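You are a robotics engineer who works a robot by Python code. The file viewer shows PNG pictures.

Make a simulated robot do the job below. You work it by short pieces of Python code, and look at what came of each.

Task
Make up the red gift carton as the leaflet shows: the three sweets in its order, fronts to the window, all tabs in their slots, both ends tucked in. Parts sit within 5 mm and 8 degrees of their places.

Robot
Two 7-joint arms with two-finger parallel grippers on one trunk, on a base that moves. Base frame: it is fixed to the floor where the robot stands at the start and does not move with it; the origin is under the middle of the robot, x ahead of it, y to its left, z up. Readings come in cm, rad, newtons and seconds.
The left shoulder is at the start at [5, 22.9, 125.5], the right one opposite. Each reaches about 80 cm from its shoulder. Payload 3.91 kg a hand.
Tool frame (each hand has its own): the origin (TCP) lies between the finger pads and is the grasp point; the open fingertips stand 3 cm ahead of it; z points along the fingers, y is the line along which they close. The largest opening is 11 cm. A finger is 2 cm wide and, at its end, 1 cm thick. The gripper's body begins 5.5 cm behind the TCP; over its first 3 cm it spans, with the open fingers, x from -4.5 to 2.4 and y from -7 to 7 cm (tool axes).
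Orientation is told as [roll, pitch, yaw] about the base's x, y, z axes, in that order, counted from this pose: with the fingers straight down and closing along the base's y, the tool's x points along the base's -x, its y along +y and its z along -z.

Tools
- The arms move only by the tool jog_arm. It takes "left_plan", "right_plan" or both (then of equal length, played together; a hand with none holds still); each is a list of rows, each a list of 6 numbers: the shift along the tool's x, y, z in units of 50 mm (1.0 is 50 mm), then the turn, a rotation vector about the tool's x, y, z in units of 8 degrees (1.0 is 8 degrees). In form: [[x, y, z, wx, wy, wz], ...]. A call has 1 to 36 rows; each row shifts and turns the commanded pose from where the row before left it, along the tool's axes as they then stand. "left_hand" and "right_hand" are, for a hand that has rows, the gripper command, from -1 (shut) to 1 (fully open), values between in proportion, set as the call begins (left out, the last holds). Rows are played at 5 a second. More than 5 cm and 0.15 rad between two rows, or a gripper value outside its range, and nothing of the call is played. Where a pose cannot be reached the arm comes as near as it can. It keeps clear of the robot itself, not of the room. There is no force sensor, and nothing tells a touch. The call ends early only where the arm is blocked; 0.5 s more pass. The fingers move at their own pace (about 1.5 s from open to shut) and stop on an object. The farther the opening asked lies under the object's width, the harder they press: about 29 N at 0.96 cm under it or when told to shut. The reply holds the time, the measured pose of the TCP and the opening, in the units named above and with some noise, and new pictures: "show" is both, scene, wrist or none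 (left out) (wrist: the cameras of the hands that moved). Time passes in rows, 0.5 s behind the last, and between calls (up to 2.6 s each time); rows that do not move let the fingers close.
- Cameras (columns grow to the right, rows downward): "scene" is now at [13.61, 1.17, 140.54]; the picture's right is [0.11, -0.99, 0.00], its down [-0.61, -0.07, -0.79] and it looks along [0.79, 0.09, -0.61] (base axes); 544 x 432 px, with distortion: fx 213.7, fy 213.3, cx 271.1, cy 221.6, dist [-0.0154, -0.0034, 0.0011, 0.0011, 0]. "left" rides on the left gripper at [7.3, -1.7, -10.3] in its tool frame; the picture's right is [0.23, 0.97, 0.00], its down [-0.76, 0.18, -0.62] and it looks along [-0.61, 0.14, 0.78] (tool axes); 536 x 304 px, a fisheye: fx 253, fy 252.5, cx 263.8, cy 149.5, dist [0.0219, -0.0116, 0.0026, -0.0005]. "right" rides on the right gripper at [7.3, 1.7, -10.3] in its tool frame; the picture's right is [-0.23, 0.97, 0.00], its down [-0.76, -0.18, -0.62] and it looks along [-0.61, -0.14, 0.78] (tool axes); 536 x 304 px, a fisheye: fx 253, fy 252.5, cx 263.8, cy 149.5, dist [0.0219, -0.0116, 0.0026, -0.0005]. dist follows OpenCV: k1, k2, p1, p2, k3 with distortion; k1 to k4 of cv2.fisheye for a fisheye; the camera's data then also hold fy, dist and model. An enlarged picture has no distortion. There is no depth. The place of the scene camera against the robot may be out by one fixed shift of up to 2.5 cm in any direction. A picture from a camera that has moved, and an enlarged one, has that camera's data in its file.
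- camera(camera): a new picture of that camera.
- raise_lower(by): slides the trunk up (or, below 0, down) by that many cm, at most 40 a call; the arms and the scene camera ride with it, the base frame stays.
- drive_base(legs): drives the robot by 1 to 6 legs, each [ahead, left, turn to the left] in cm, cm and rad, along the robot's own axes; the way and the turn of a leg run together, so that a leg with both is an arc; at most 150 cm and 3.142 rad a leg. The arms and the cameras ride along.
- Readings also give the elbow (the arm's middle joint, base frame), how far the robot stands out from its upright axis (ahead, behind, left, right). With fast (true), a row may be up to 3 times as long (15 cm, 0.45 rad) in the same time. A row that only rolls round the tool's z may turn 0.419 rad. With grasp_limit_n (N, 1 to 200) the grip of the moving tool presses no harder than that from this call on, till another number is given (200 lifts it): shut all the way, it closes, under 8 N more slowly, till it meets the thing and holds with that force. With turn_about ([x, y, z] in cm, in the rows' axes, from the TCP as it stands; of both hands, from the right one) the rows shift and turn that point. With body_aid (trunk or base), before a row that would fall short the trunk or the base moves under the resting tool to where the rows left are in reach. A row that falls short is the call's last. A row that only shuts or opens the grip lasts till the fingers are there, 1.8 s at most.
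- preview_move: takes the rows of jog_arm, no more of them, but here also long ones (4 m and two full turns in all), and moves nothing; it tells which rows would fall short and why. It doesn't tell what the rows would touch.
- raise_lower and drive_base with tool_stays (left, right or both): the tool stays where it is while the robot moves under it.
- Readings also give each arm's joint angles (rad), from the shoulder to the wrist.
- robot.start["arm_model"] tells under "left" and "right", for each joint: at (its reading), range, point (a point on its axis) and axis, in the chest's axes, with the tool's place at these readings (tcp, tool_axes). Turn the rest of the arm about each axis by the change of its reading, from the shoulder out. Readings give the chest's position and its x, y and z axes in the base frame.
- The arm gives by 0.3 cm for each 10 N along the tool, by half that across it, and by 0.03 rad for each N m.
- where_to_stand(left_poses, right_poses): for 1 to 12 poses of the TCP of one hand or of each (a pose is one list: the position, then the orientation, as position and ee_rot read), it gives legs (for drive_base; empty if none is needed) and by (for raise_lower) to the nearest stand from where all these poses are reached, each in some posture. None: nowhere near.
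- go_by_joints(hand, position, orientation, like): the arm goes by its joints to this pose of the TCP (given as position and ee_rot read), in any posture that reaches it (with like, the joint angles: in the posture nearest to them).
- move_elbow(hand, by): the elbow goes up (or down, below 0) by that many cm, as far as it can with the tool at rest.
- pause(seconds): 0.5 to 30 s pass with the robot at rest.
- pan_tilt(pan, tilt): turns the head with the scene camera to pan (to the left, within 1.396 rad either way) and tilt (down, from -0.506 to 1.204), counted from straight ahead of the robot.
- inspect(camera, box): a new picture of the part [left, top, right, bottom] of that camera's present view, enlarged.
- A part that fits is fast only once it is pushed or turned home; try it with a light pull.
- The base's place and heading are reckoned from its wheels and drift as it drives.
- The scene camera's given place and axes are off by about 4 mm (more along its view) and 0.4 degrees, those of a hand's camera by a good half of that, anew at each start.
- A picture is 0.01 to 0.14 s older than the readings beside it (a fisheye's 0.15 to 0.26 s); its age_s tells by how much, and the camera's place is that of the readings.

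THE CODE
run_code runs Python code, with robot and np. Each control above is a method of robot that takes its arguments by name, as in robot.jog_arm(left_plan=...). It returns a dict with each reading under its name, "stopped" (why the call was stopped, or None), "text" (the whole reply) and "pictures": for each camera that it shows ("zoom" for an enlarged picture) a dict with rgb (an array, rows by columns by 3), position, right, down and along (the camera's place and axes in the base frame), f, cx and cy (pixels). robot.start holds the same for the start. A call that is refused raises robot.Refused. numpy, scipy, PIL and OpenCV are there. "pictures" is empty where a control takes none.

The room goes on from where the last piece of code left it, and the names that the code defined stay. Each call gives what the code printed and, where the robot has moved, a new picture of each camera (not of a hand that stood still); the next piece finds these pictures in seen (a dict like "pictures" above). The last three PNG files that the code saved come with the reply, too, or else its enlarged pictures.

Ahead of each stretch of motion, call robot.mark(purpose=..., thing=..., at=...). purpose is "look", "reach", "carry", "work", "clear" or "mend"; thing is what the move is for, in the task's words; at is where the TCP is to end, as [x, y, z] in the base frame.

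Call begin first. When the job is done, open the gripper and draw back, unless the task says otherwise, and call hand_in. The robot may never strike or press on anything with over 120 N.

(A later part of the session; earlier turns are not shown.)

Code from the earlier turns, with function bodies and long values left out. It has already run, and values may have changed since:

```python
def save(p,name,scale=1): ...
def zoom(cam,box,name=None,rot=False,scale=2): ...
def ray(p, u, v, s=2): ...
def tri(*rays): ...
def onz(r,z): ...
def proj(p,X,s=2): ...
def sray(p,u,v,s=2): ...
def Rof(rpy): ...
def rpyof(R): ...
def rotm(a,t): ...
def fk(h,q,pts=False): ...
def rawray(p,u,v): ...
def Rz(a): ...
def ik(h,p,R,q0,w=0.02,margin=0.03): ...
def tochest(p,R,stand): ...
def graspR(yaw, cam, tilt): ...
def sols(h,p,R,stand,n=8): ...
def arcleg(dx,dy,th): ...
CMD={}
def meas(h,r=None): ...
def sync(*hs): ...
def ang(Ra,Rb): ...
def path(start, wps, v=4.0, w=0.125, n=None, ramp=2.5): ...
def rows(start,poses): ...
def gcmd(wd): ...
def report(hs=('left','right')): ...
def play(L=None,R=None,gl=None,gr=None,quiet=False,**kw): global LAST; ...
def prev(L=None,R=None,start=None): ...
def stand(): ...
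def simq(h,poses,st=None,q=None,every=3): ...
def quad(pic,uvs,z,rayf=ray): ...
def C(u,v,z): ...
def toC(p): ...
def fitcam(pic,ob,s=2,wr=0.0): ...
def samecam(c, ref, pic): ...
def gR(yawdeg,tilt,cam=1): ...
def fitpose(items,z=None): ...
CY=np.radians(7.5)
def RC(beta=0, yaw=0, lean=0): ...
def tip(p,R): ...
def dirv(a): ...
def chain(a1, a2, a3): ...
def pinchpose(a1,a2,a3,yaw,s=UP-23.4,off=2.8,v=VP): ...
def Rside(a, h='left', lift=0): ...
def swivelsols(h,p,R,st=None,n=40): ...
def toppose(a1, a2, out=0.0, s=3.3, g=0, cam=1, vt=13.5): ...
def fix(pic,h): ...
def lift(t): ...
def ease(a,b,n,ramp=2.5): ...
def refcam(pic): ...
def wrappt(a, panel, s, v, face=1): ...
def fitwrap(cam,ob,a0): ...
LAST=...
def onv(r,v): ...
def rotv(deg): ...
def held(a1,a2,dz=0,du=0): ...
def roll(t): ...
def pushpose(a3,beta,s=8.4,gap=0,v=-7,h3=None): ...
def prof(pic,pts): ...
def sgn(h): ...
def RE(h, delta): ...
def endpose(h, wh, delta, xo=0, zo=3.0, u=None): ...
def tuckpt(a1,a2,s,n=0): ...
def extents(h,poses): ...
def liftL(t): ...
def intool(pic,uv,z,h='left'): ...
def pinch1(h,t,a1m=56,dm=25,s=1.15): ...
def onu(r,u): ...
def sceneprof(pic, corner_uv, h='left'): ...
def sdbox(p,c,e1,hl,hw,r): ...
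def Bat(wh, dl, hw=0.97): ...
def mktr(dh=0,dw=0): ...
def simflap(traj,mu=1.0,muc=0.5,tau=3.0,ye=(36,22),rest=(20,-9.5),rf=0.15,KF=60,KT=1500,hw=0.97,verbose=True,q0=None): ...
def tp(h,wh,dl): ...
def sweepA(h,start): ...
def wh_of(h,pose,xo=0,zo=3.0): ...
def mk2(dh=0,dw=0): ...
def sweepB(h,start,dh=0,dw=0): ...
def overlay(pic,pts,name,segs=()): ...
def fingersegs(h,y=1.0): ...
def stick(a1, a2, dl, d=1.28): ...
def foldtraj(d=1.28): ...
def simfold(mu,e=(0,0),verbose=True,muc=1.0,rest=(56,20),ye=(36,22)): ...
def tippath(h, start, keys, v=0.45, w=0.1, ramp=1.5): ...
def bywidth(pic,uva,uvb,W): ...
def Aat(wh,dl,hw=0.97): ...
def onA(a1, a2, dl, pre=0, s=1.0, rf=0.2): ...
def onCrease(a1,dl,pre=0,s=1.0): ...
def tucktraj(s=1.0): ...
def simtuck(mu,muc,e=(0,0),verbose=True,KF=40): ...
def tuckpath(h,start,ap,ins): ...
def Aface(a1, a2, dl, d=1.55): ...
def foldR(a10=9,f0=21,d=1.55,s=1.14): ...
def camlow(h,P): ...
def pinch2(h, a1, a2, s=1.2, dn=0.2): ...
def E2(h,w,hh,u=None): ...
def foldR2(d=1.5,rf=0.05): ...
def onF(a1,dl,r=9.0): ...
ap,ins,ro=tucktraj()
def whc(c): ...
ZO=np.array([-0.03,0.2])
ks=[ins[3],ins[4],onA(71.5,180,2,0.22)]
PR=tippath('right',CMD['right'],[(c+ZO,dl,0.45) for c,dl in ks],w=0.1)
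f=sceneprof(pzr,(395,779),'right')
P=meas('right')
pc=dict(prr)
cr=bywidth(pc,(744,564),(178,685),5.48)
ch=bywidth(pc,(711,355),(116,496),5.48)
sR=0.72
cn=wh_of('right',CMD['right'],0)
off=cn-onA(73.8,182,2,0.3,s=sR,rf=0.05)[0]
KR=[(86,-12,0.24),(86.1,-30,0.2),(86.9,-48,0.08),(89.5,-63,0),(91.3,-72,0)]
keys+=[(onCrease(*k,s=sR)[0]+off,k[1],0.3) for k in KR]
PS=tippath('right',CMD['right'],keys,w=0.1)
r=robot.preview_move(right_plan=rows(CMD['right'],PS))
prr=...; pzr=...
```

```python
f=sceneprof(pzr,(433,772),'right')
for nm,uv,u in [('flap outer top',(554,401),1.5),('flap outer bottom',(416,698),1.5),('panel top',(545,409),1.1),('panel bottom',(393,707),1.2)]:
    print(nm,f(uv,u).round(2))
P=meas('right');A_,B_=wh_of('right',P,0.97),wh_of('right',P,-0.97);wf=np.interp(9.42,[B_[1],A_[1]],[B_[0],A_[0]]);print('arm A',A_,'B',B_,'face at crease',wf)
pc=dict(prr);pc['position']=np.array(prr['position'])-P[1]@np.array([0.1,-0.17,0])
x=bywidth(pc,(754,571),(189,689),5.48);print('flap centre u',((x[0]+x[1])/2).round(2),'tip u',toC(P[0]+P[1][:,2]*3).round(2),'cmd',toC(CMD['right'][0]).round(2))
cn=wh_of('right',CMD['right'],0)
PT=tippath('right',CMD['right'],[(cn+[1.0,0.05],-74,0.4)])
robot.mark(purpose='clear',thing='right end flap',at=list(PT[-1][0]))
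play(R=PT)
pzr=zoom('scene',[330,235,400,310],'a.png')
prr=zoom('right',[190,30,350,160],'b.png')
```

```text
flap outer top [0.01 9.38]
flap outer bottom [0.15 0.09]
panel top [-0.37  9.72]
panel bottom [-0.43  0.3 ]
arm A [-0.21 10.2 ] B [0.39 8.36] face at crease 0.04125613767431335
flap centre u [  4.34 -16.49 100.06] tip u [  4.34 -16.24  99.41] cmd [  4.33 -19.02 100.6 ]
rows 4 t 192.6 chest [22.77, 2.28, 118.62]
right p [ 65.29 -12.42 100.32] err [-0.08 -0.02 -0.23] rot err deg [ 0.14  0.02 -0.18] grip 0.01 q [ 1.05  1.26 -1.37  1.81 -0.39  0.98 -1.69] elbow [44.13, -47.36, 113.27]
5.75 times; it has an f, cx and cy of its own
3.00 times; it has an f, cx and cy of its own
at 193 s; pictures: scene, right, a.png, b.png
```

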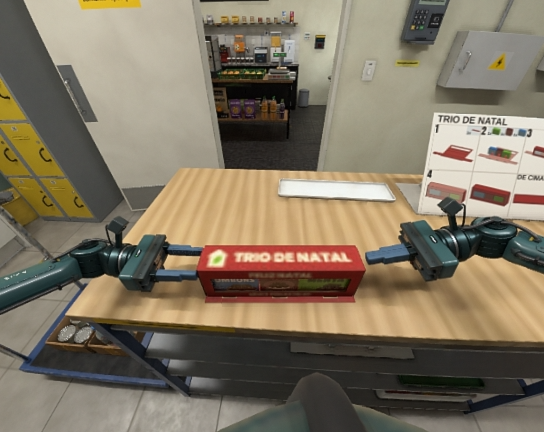

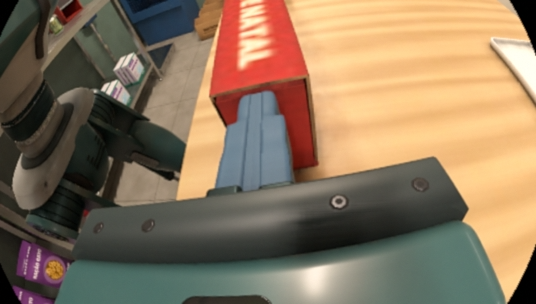

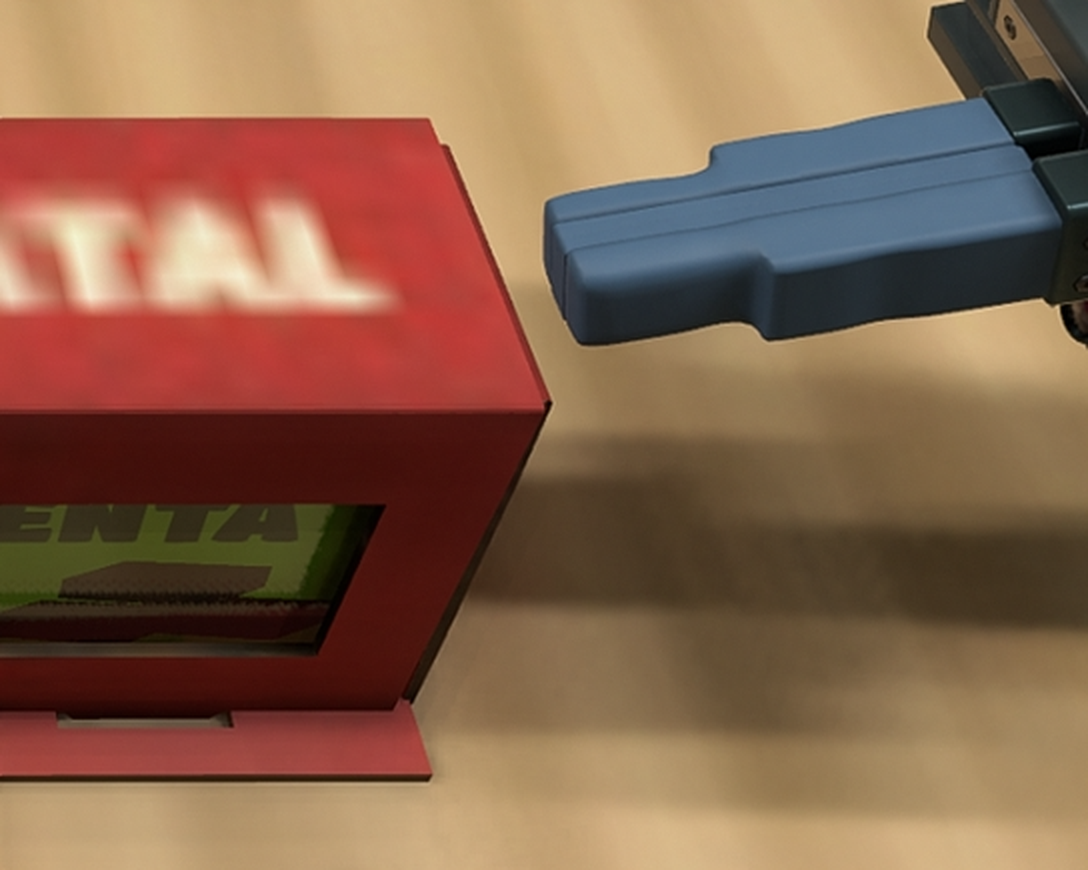

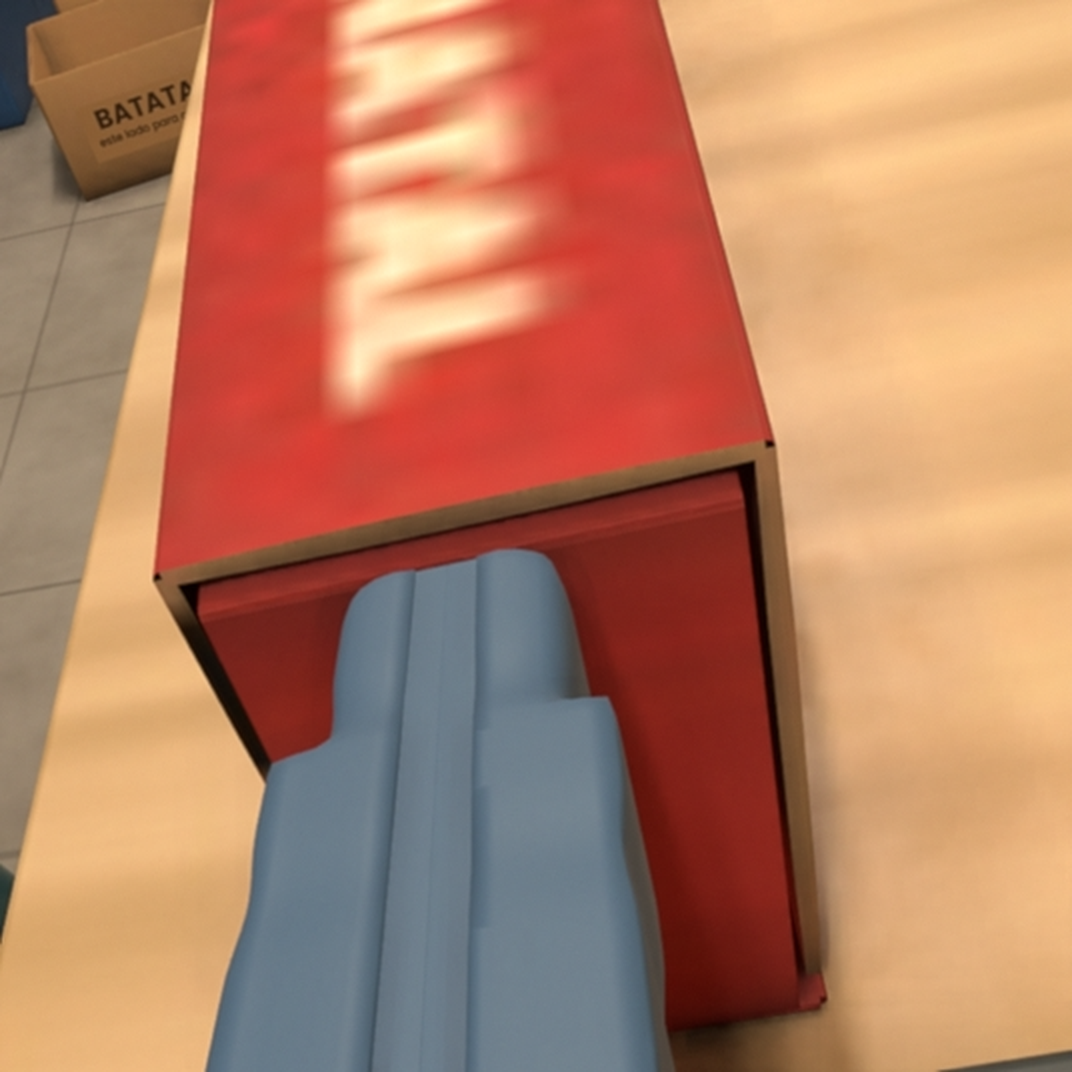

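```python
PU=tippath('right',CMD['right'],[(*Aat((0.65,9.55),-80),0.3),(*Aat((0.4,9.15),-83),0.25),(*Aat((-0.34,9.15),-83),0.3)],w=0.06)
print(len(PU),[tuple(float(x) for x in wh_of('right',P,0.97).round(2)) for P in PU])
r=robot.preview_move(right_plan=rows(CMD['right'],PU));print(r['text'])
if 'every row is in reach' in r['text'] and len(PU)>=8:
    robot.mark(purpose='reach',thing='right end flap',at=list(PU[-1][0]))
    play(R=PU,gr=6.3)
    play(R=[PU[-1]]*5,gr=4.8,grasp_limit_n=1.5)
    print('A',wh_of('right',meas('right'),0.97))
    pzr=zoom('scene',[330,235,400,310],'a.png')
    prr=zoom('right',[160,40,370,160],'b.png')
```

```text
10 [(0.75, 10.42), (0.75, 10.13), (0.72, 9.87), (0.67, 9.63), (0.61, 9.41), (0.49, 9.2), (0.33, 9.15), (0.08, 9.15), (-0.23, 9.15), (-0.34, 9.15)]
every row is in reach
rows 10 t 195.0 chest [22.77, 2.27, 118.61]
right p [ 65.22 -11.38  98.49] err [-0.01 -0.11 -0.19] rot err deg [-0.09 -0.05 -0.06] grip 6.34 q [ 0.92  1.2  -1.34  1.74 -0.23  1.   -1.89] elbow [44.81, -46.37, 111.38]
rows 5 t 197.4 chest [22.77, 2.27, 118.61]
right p [ 65.21 -11.37  98.5 ] err [-0.02 -0.1  -0.18] rot err deg [ 0.14 -0.02  0.11] grip 5.57 q [ 0.92  1.2  -1.34  1.74 -0.23  1.   -1.89] elbow [44.81, -46.37, 111.38]
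A [-0.24  8.97]
5.75 times; it has an f, cx and cy of its own
2.26 times; it has an f, cx and cy of its own
at 197 s; pictures: scene, right, a.png, b.png
```

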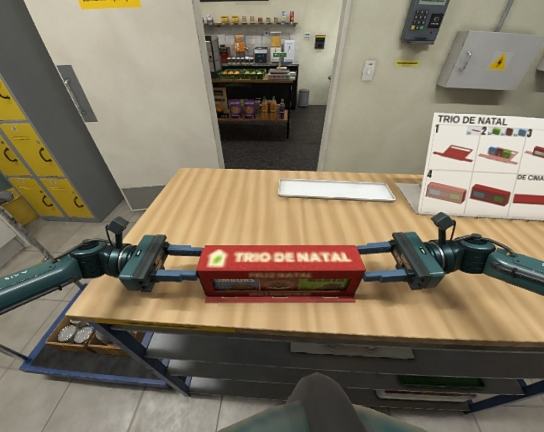

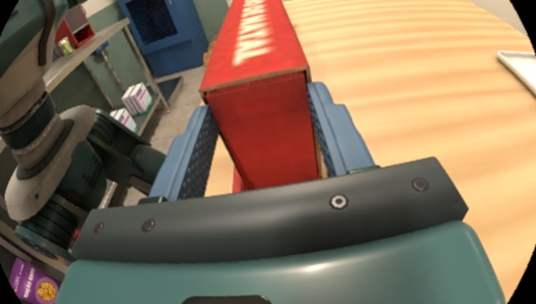

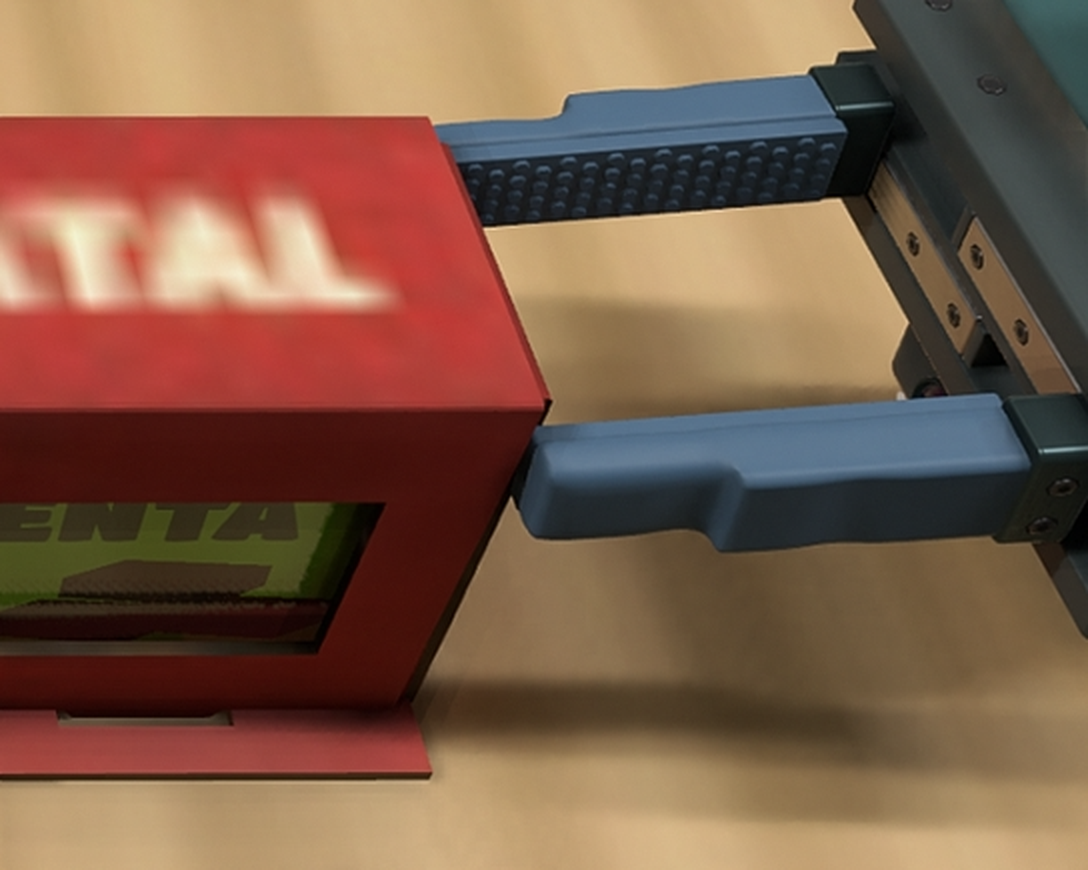

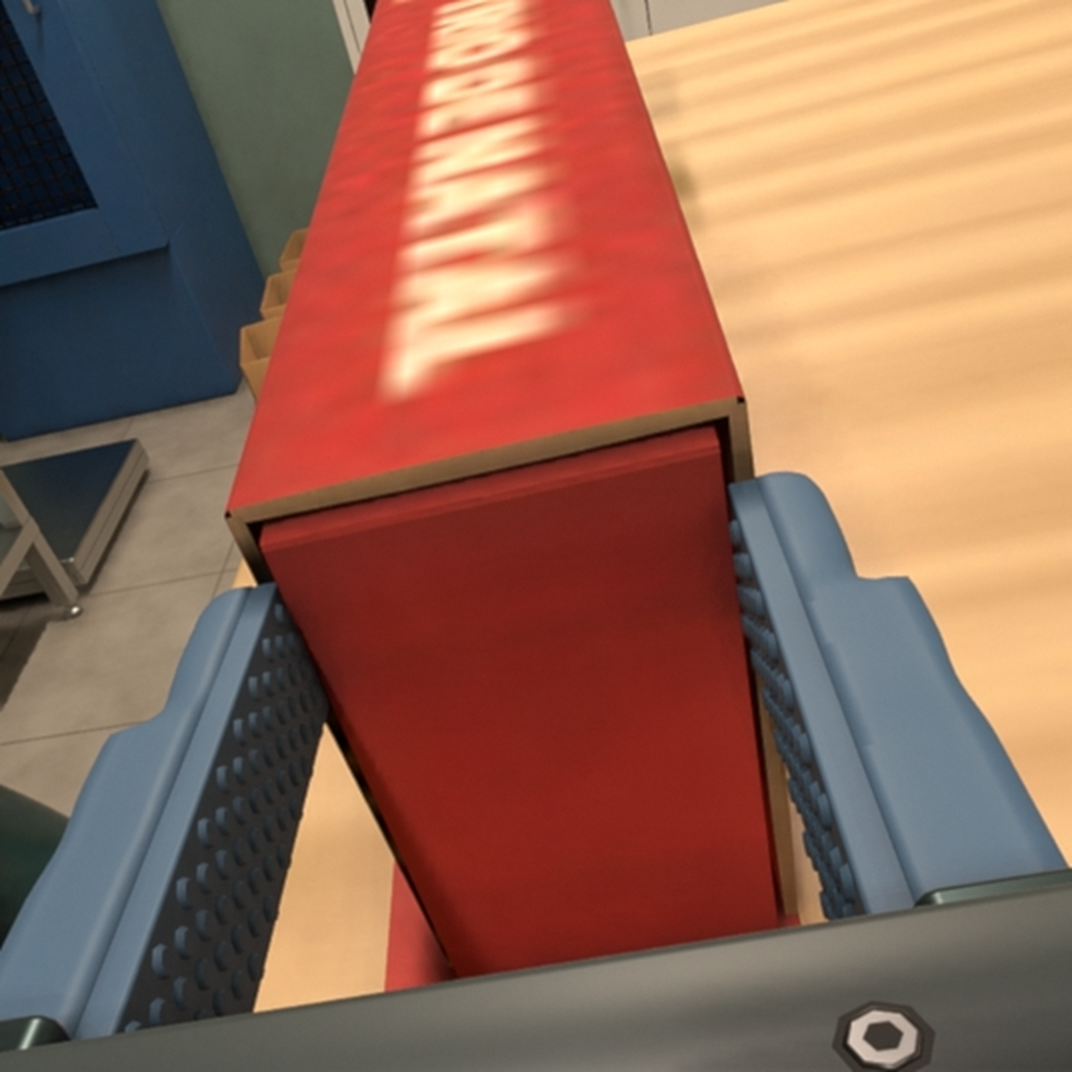

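```python
p0,R0_=CMD['right'];V=Rz(CY)@np.array([0,1.,0])
robot.mark(purpose='work',thing='right end flap',at=list(p0-V*0.6))
play(R=[(p0-V*d,R0_) for d in ease(0,0.6,5)])
prr=zoom('right',[160,40,370,160],'b.png')
pzr=zoom('scene',[330,235,400,310],'a.png')
pz=zoom('scene',[178,245,228,305],'c.png')
```

```text
rows 5 t 198.8 chest [22.77, 2.28, 118.61]
right p [ 65.31 -12.    98.49] err [-0.   -0.14 -0.19] rot err deg [ 0.2  -0.02 -0.12] grip 5.58 q [ 0.91  1.21 -1.33  1.73 -0.23  1.02 -1.89] elbow [44.42, -46.74, 111.26]
2.26 times; it has an f, cx and cy of its own
5.75 times; it has an f, cx and cy of its own
7.19 times; it has an f, cx and cy of its own
at 199 s; pictures: scene, right, b.png, a.png, c.png
```

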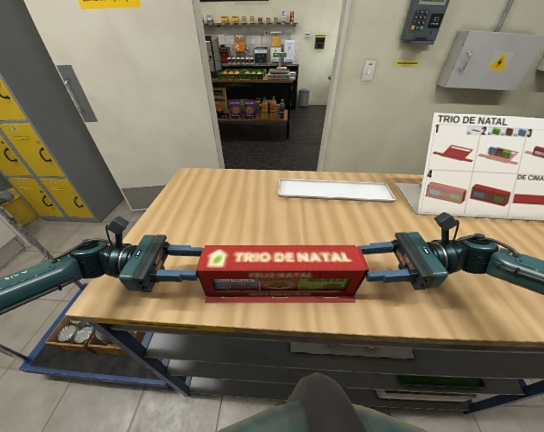

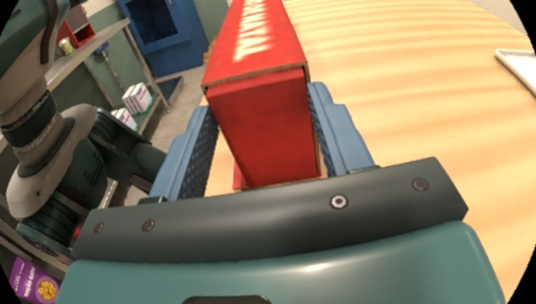

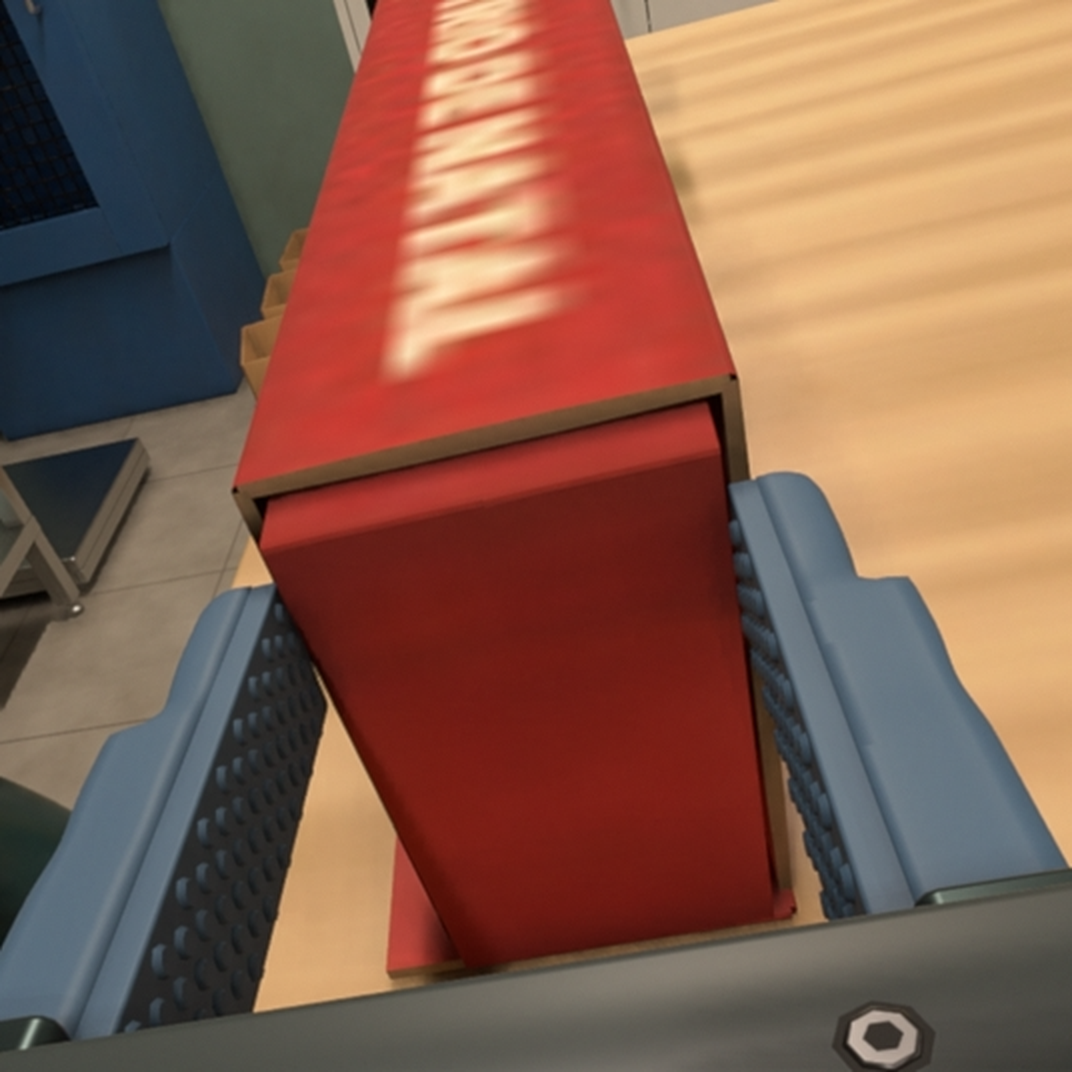

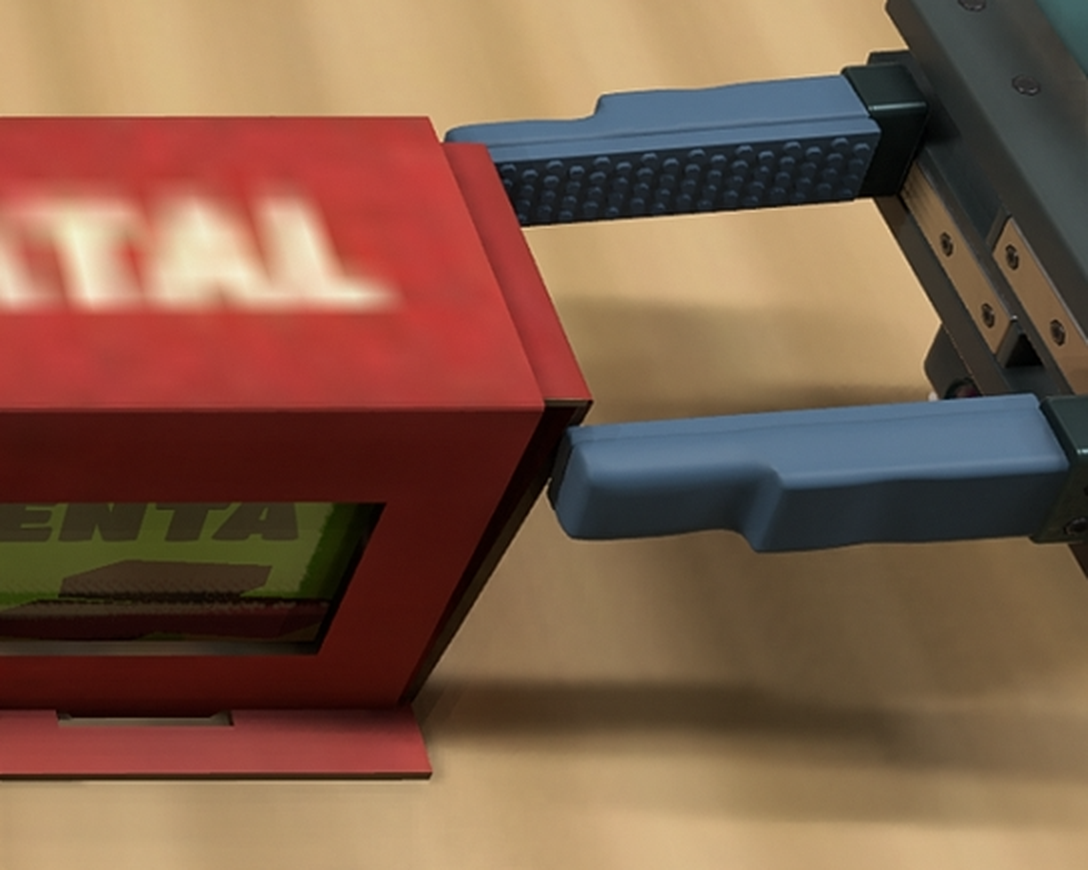

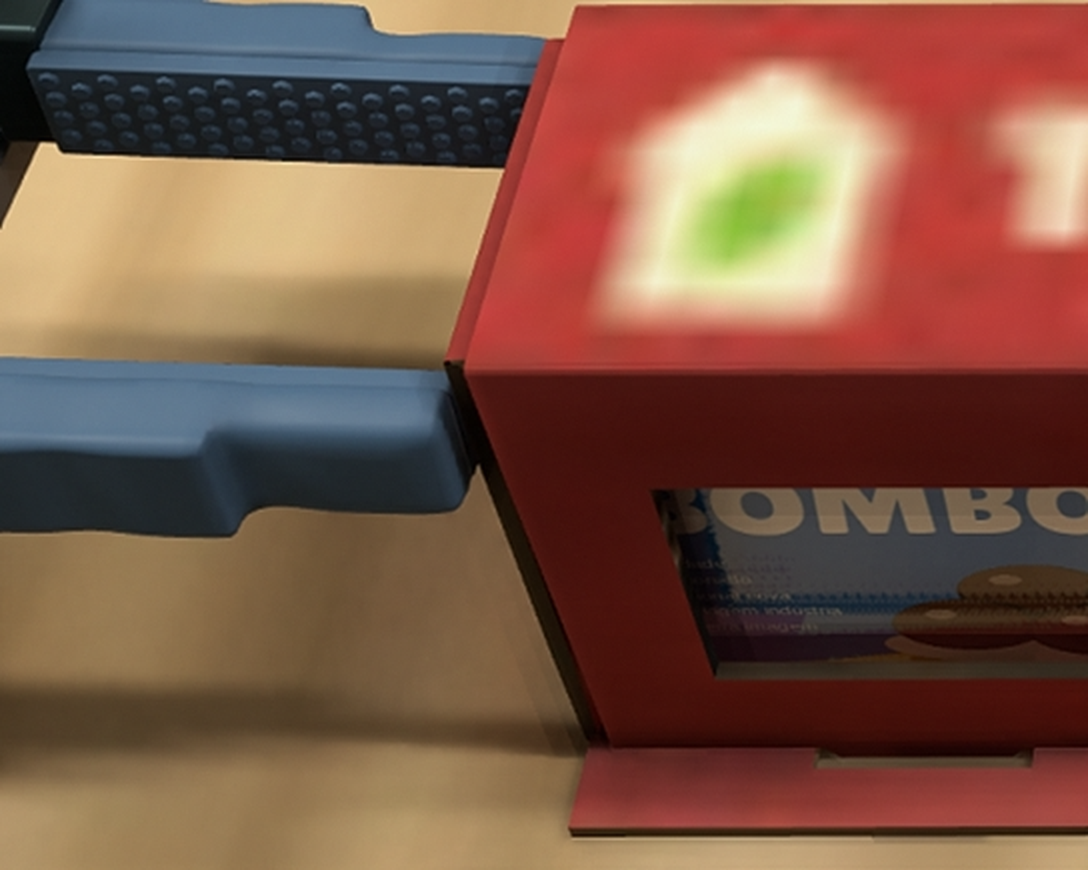

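```python
print(wh_of('right',CMD['right'],0.97))
Pout=tippath('right',CMD['right'],[(*Aat((1.2,9.03),-83),0.35)])
Pin=tippath('right',Pout[-1],[(*Aat((0.26,9.13),-83),0.4),(*Aat((-0.62,9.15),-83),0.25)])
robot.mark(purpose='work',thing='right end flap',at=list(Pin[-1][0]))
play(R=[CMD['right']]+Pout+Pin+[Pin[-1]],gr=4.8,grasp_limit_n=10);report(('left',))
print('A',wh_of('right',meas('right'),0.97))
prr=zoom('right',[160,40,370,160],'b.png')
pzr=zoom('scene',[330,235,400,310],'a.png')
pz=zoom('scene',[178,245,228,305],'c.png')
```

```text
[0.26 9.15]
rows 14 t 201.7 chest [22.77, 2.25, 118.61]
right p [ 65.37 -11.13  98.45] err [ 0.17 -0.14 -0.23] rot err deg [-0.15 -0.03 -0.18] grip 5.51 q [ 0.91  1.2  -1.33  1.74 -0.24  1.   -1.88] elbow [44.86, -46.4, 111.07]
left p [60.33 26.57 98.09] err [ 0.04  0.04 -0.13] rot err deg [ 0.2  -0.06 -0.1 ] grip 4.81 q [ 0.76  1.18 -1.19  1.71 -0.22  1.05 -1.92] elbow [31.49, 54.69, 109.41]
A [-0.46  8.91]
2.26 times; it has an f, cx and cy of its own
5.75 times; it has an f, cx and cy of its own
7.19 times; it has an f, cx and cy of its own
at 202 s; pictures: scene, right, b.png, a.png, c.png
```

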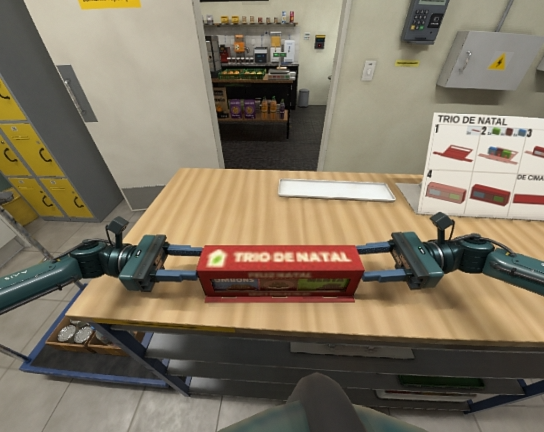

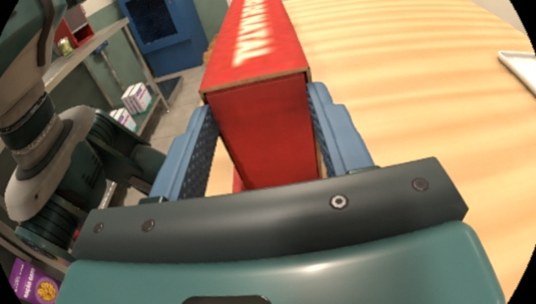

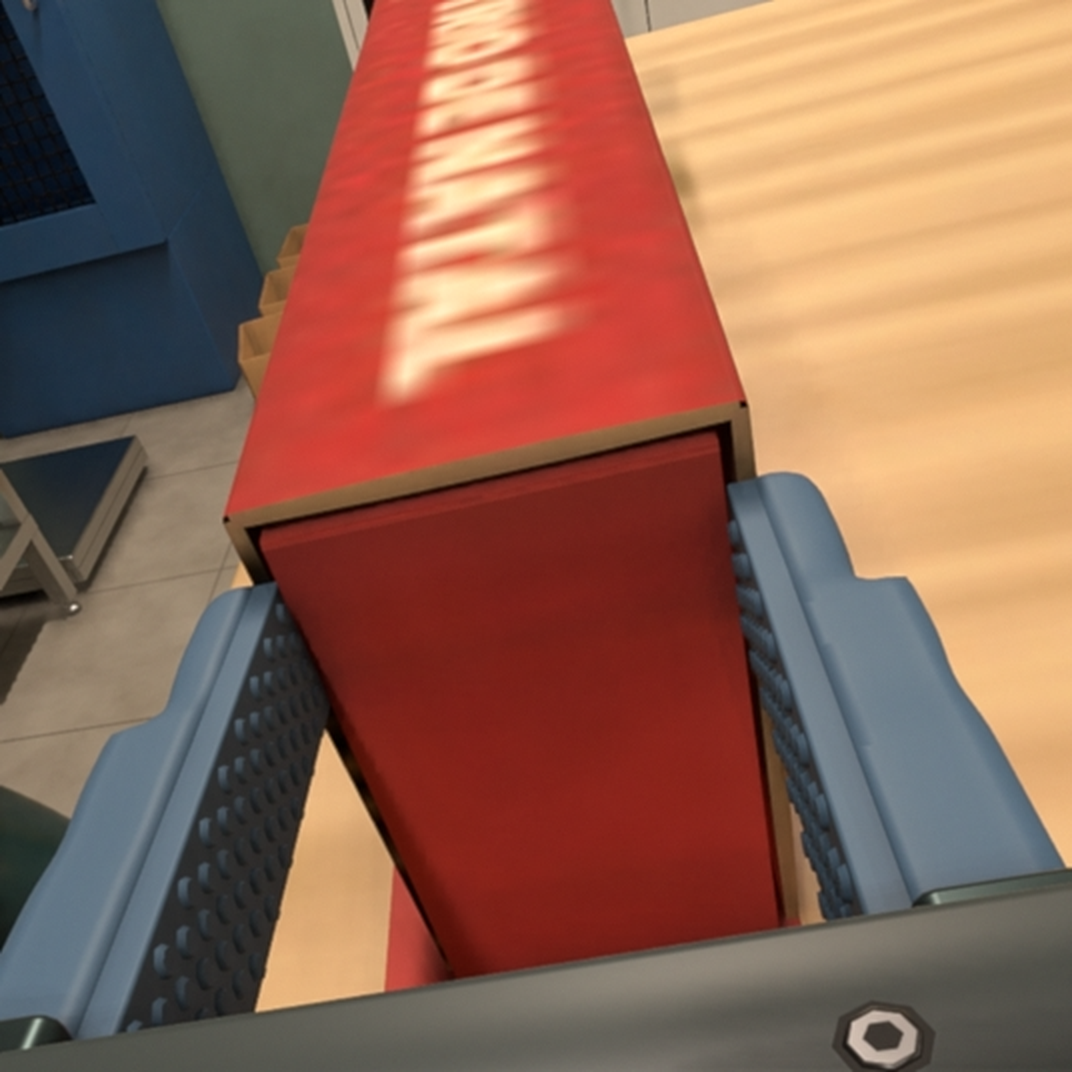

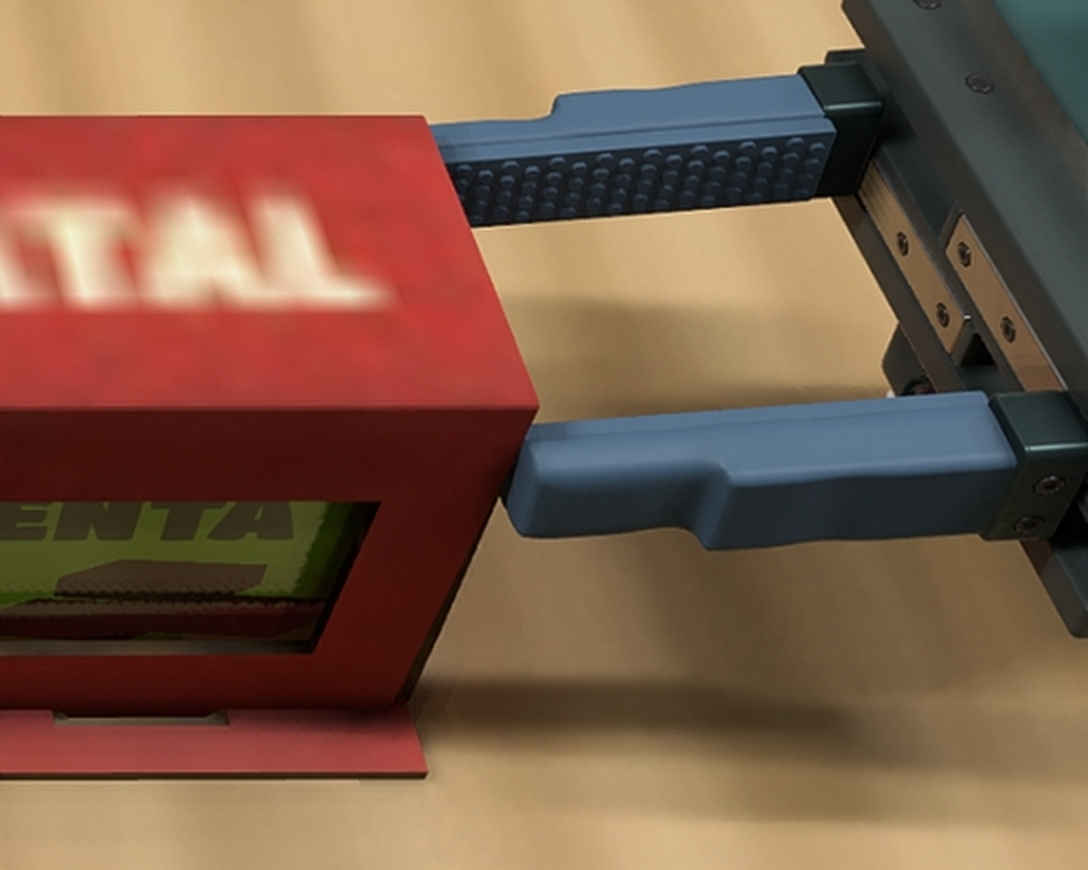

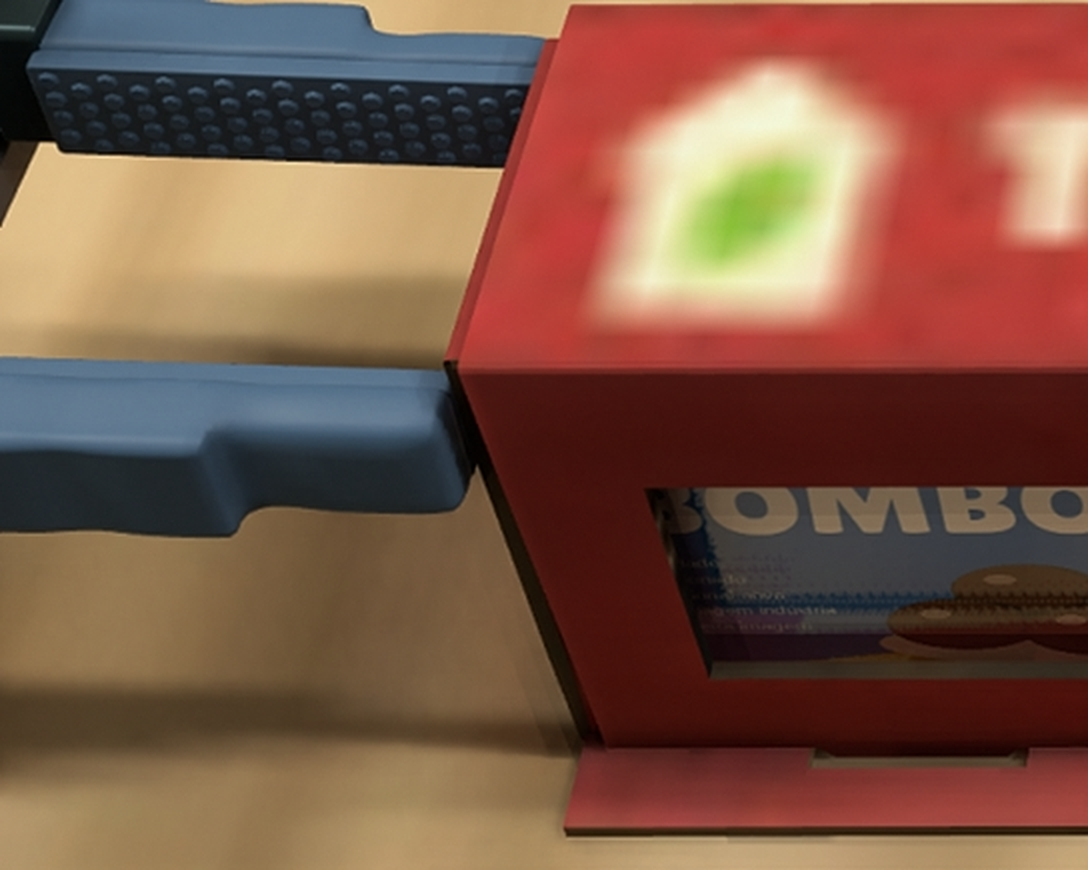

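```python
p0,R0_=CMD['right']
robot.mark(purpose='work',thing='right end flap',at=list(p0-V*0.75))
play(R=[(p0,R0_)]*2+[(p0-V*d,R0_) for d in ease(0,0.75,6)],gr=4.8,grasp_limit_n=1.0)
print('A',wh_of('right',meas('right'),0.97))
prr=zoom('right',[160,40,370,160],'b.png')
pzr=zoom('scene',[330,235,400,310],'a.png')
pz=zoom('scene',[178,245,228,305],'c.png')
```

```text
rows 8 t 203.4 chest [22.77, 2.28, 118.61]
right p [ 65.35 -11.81  98.32] err [ 0.05 -0.08 -0.36] rot err deg [ 0.13  0.03 -0.18] grip 5.56 q [ 0.9   1.2  -1.32  1.73 -0.23  1.02 -1.89] elbow [44.52, -46.56, 111.11]
A [0.21 8.79]
2.26 times; it has an f, cx and cy of its own
5.75 times; it has an f, cx and cy of its own
7.19 times; it has an f, cx and cy of its own
at 203 s; pictures: scene, right, b.png, a.png, c.png
```

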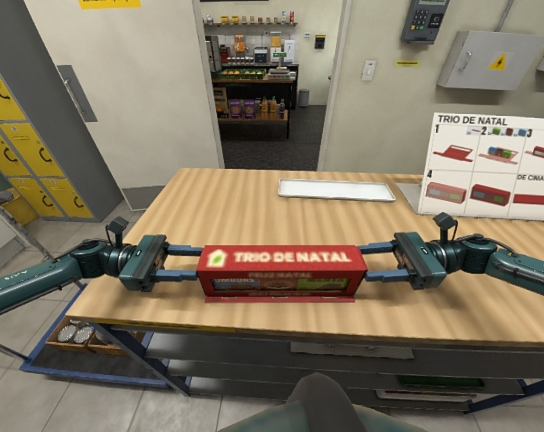

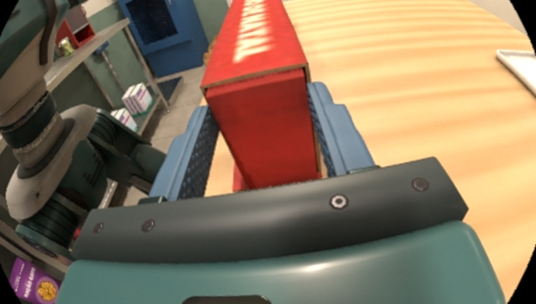

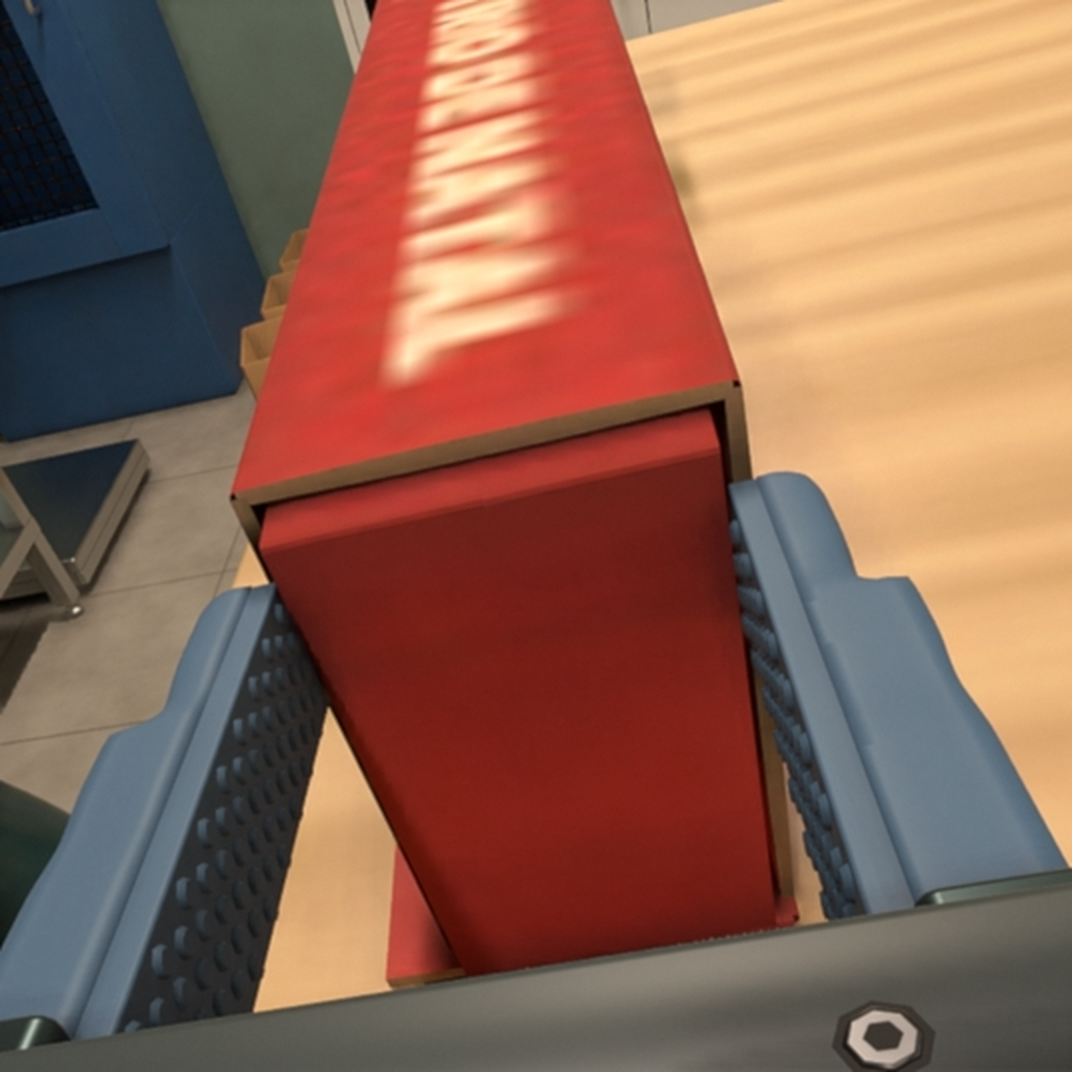

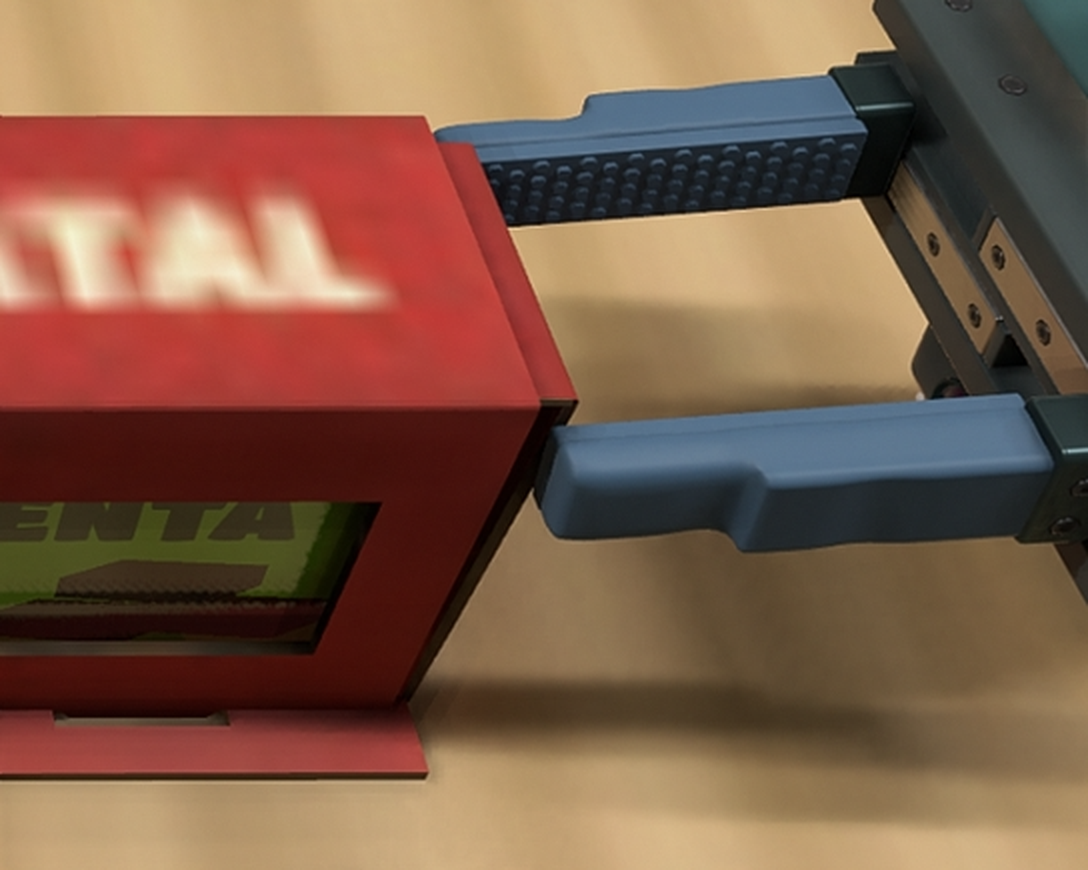

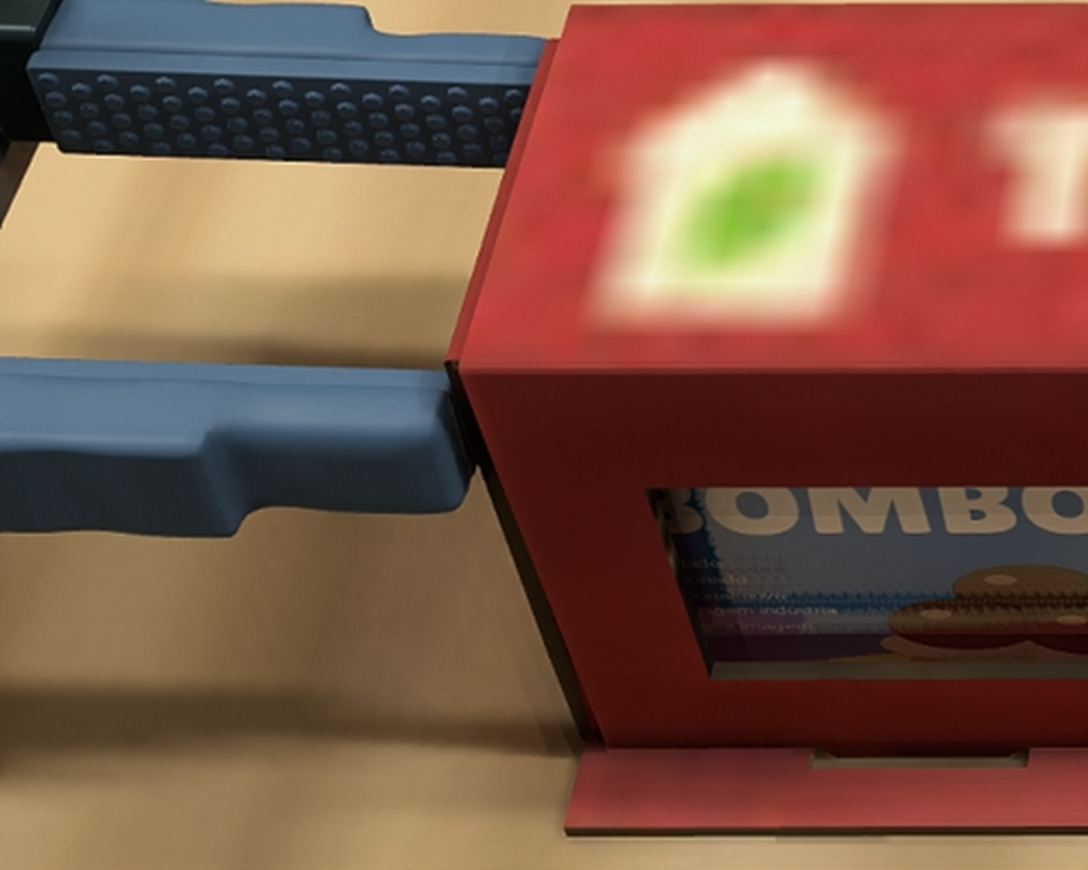

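```python
Pout=tippath('right',CMD['right'],[(*Aat((1.1,9.05),-83),0.35)])
robot.mark(purpose='mend',thing='right end flap',at=list(Pout[-1][0]))
play(R=Pout,quiet=True)
print(LAST['right_grip_width'])
play(R=[Pout[-1]]*2,gr=6.3,grasp_limit_n=28)
prr=zoom('right',[160,40,370,160],'b.png')
pzr=zoom('scene',[330,235,400,310],'a.png')
```

```text
5.56
rows 2 t 205.3 chest [22.77, 2.27, 118.61]
right p [ 65.49 -12.77  98.22] err [ 0.08 -0.07 -0.36] rot err deg [ 0.02  0.03 -0.12] grip 6.26 q [ 0.9   1.22 -1.32  1.71 -0.23  1.05 -1.9 ] elbow [44.27, -46.5, 111.3]
2.26 times; it has an f, cx and cy of its own
5.75 times; it has an f, cx and cy of its own
at 205 s; pictures: scene, right, b.png, a.png
```

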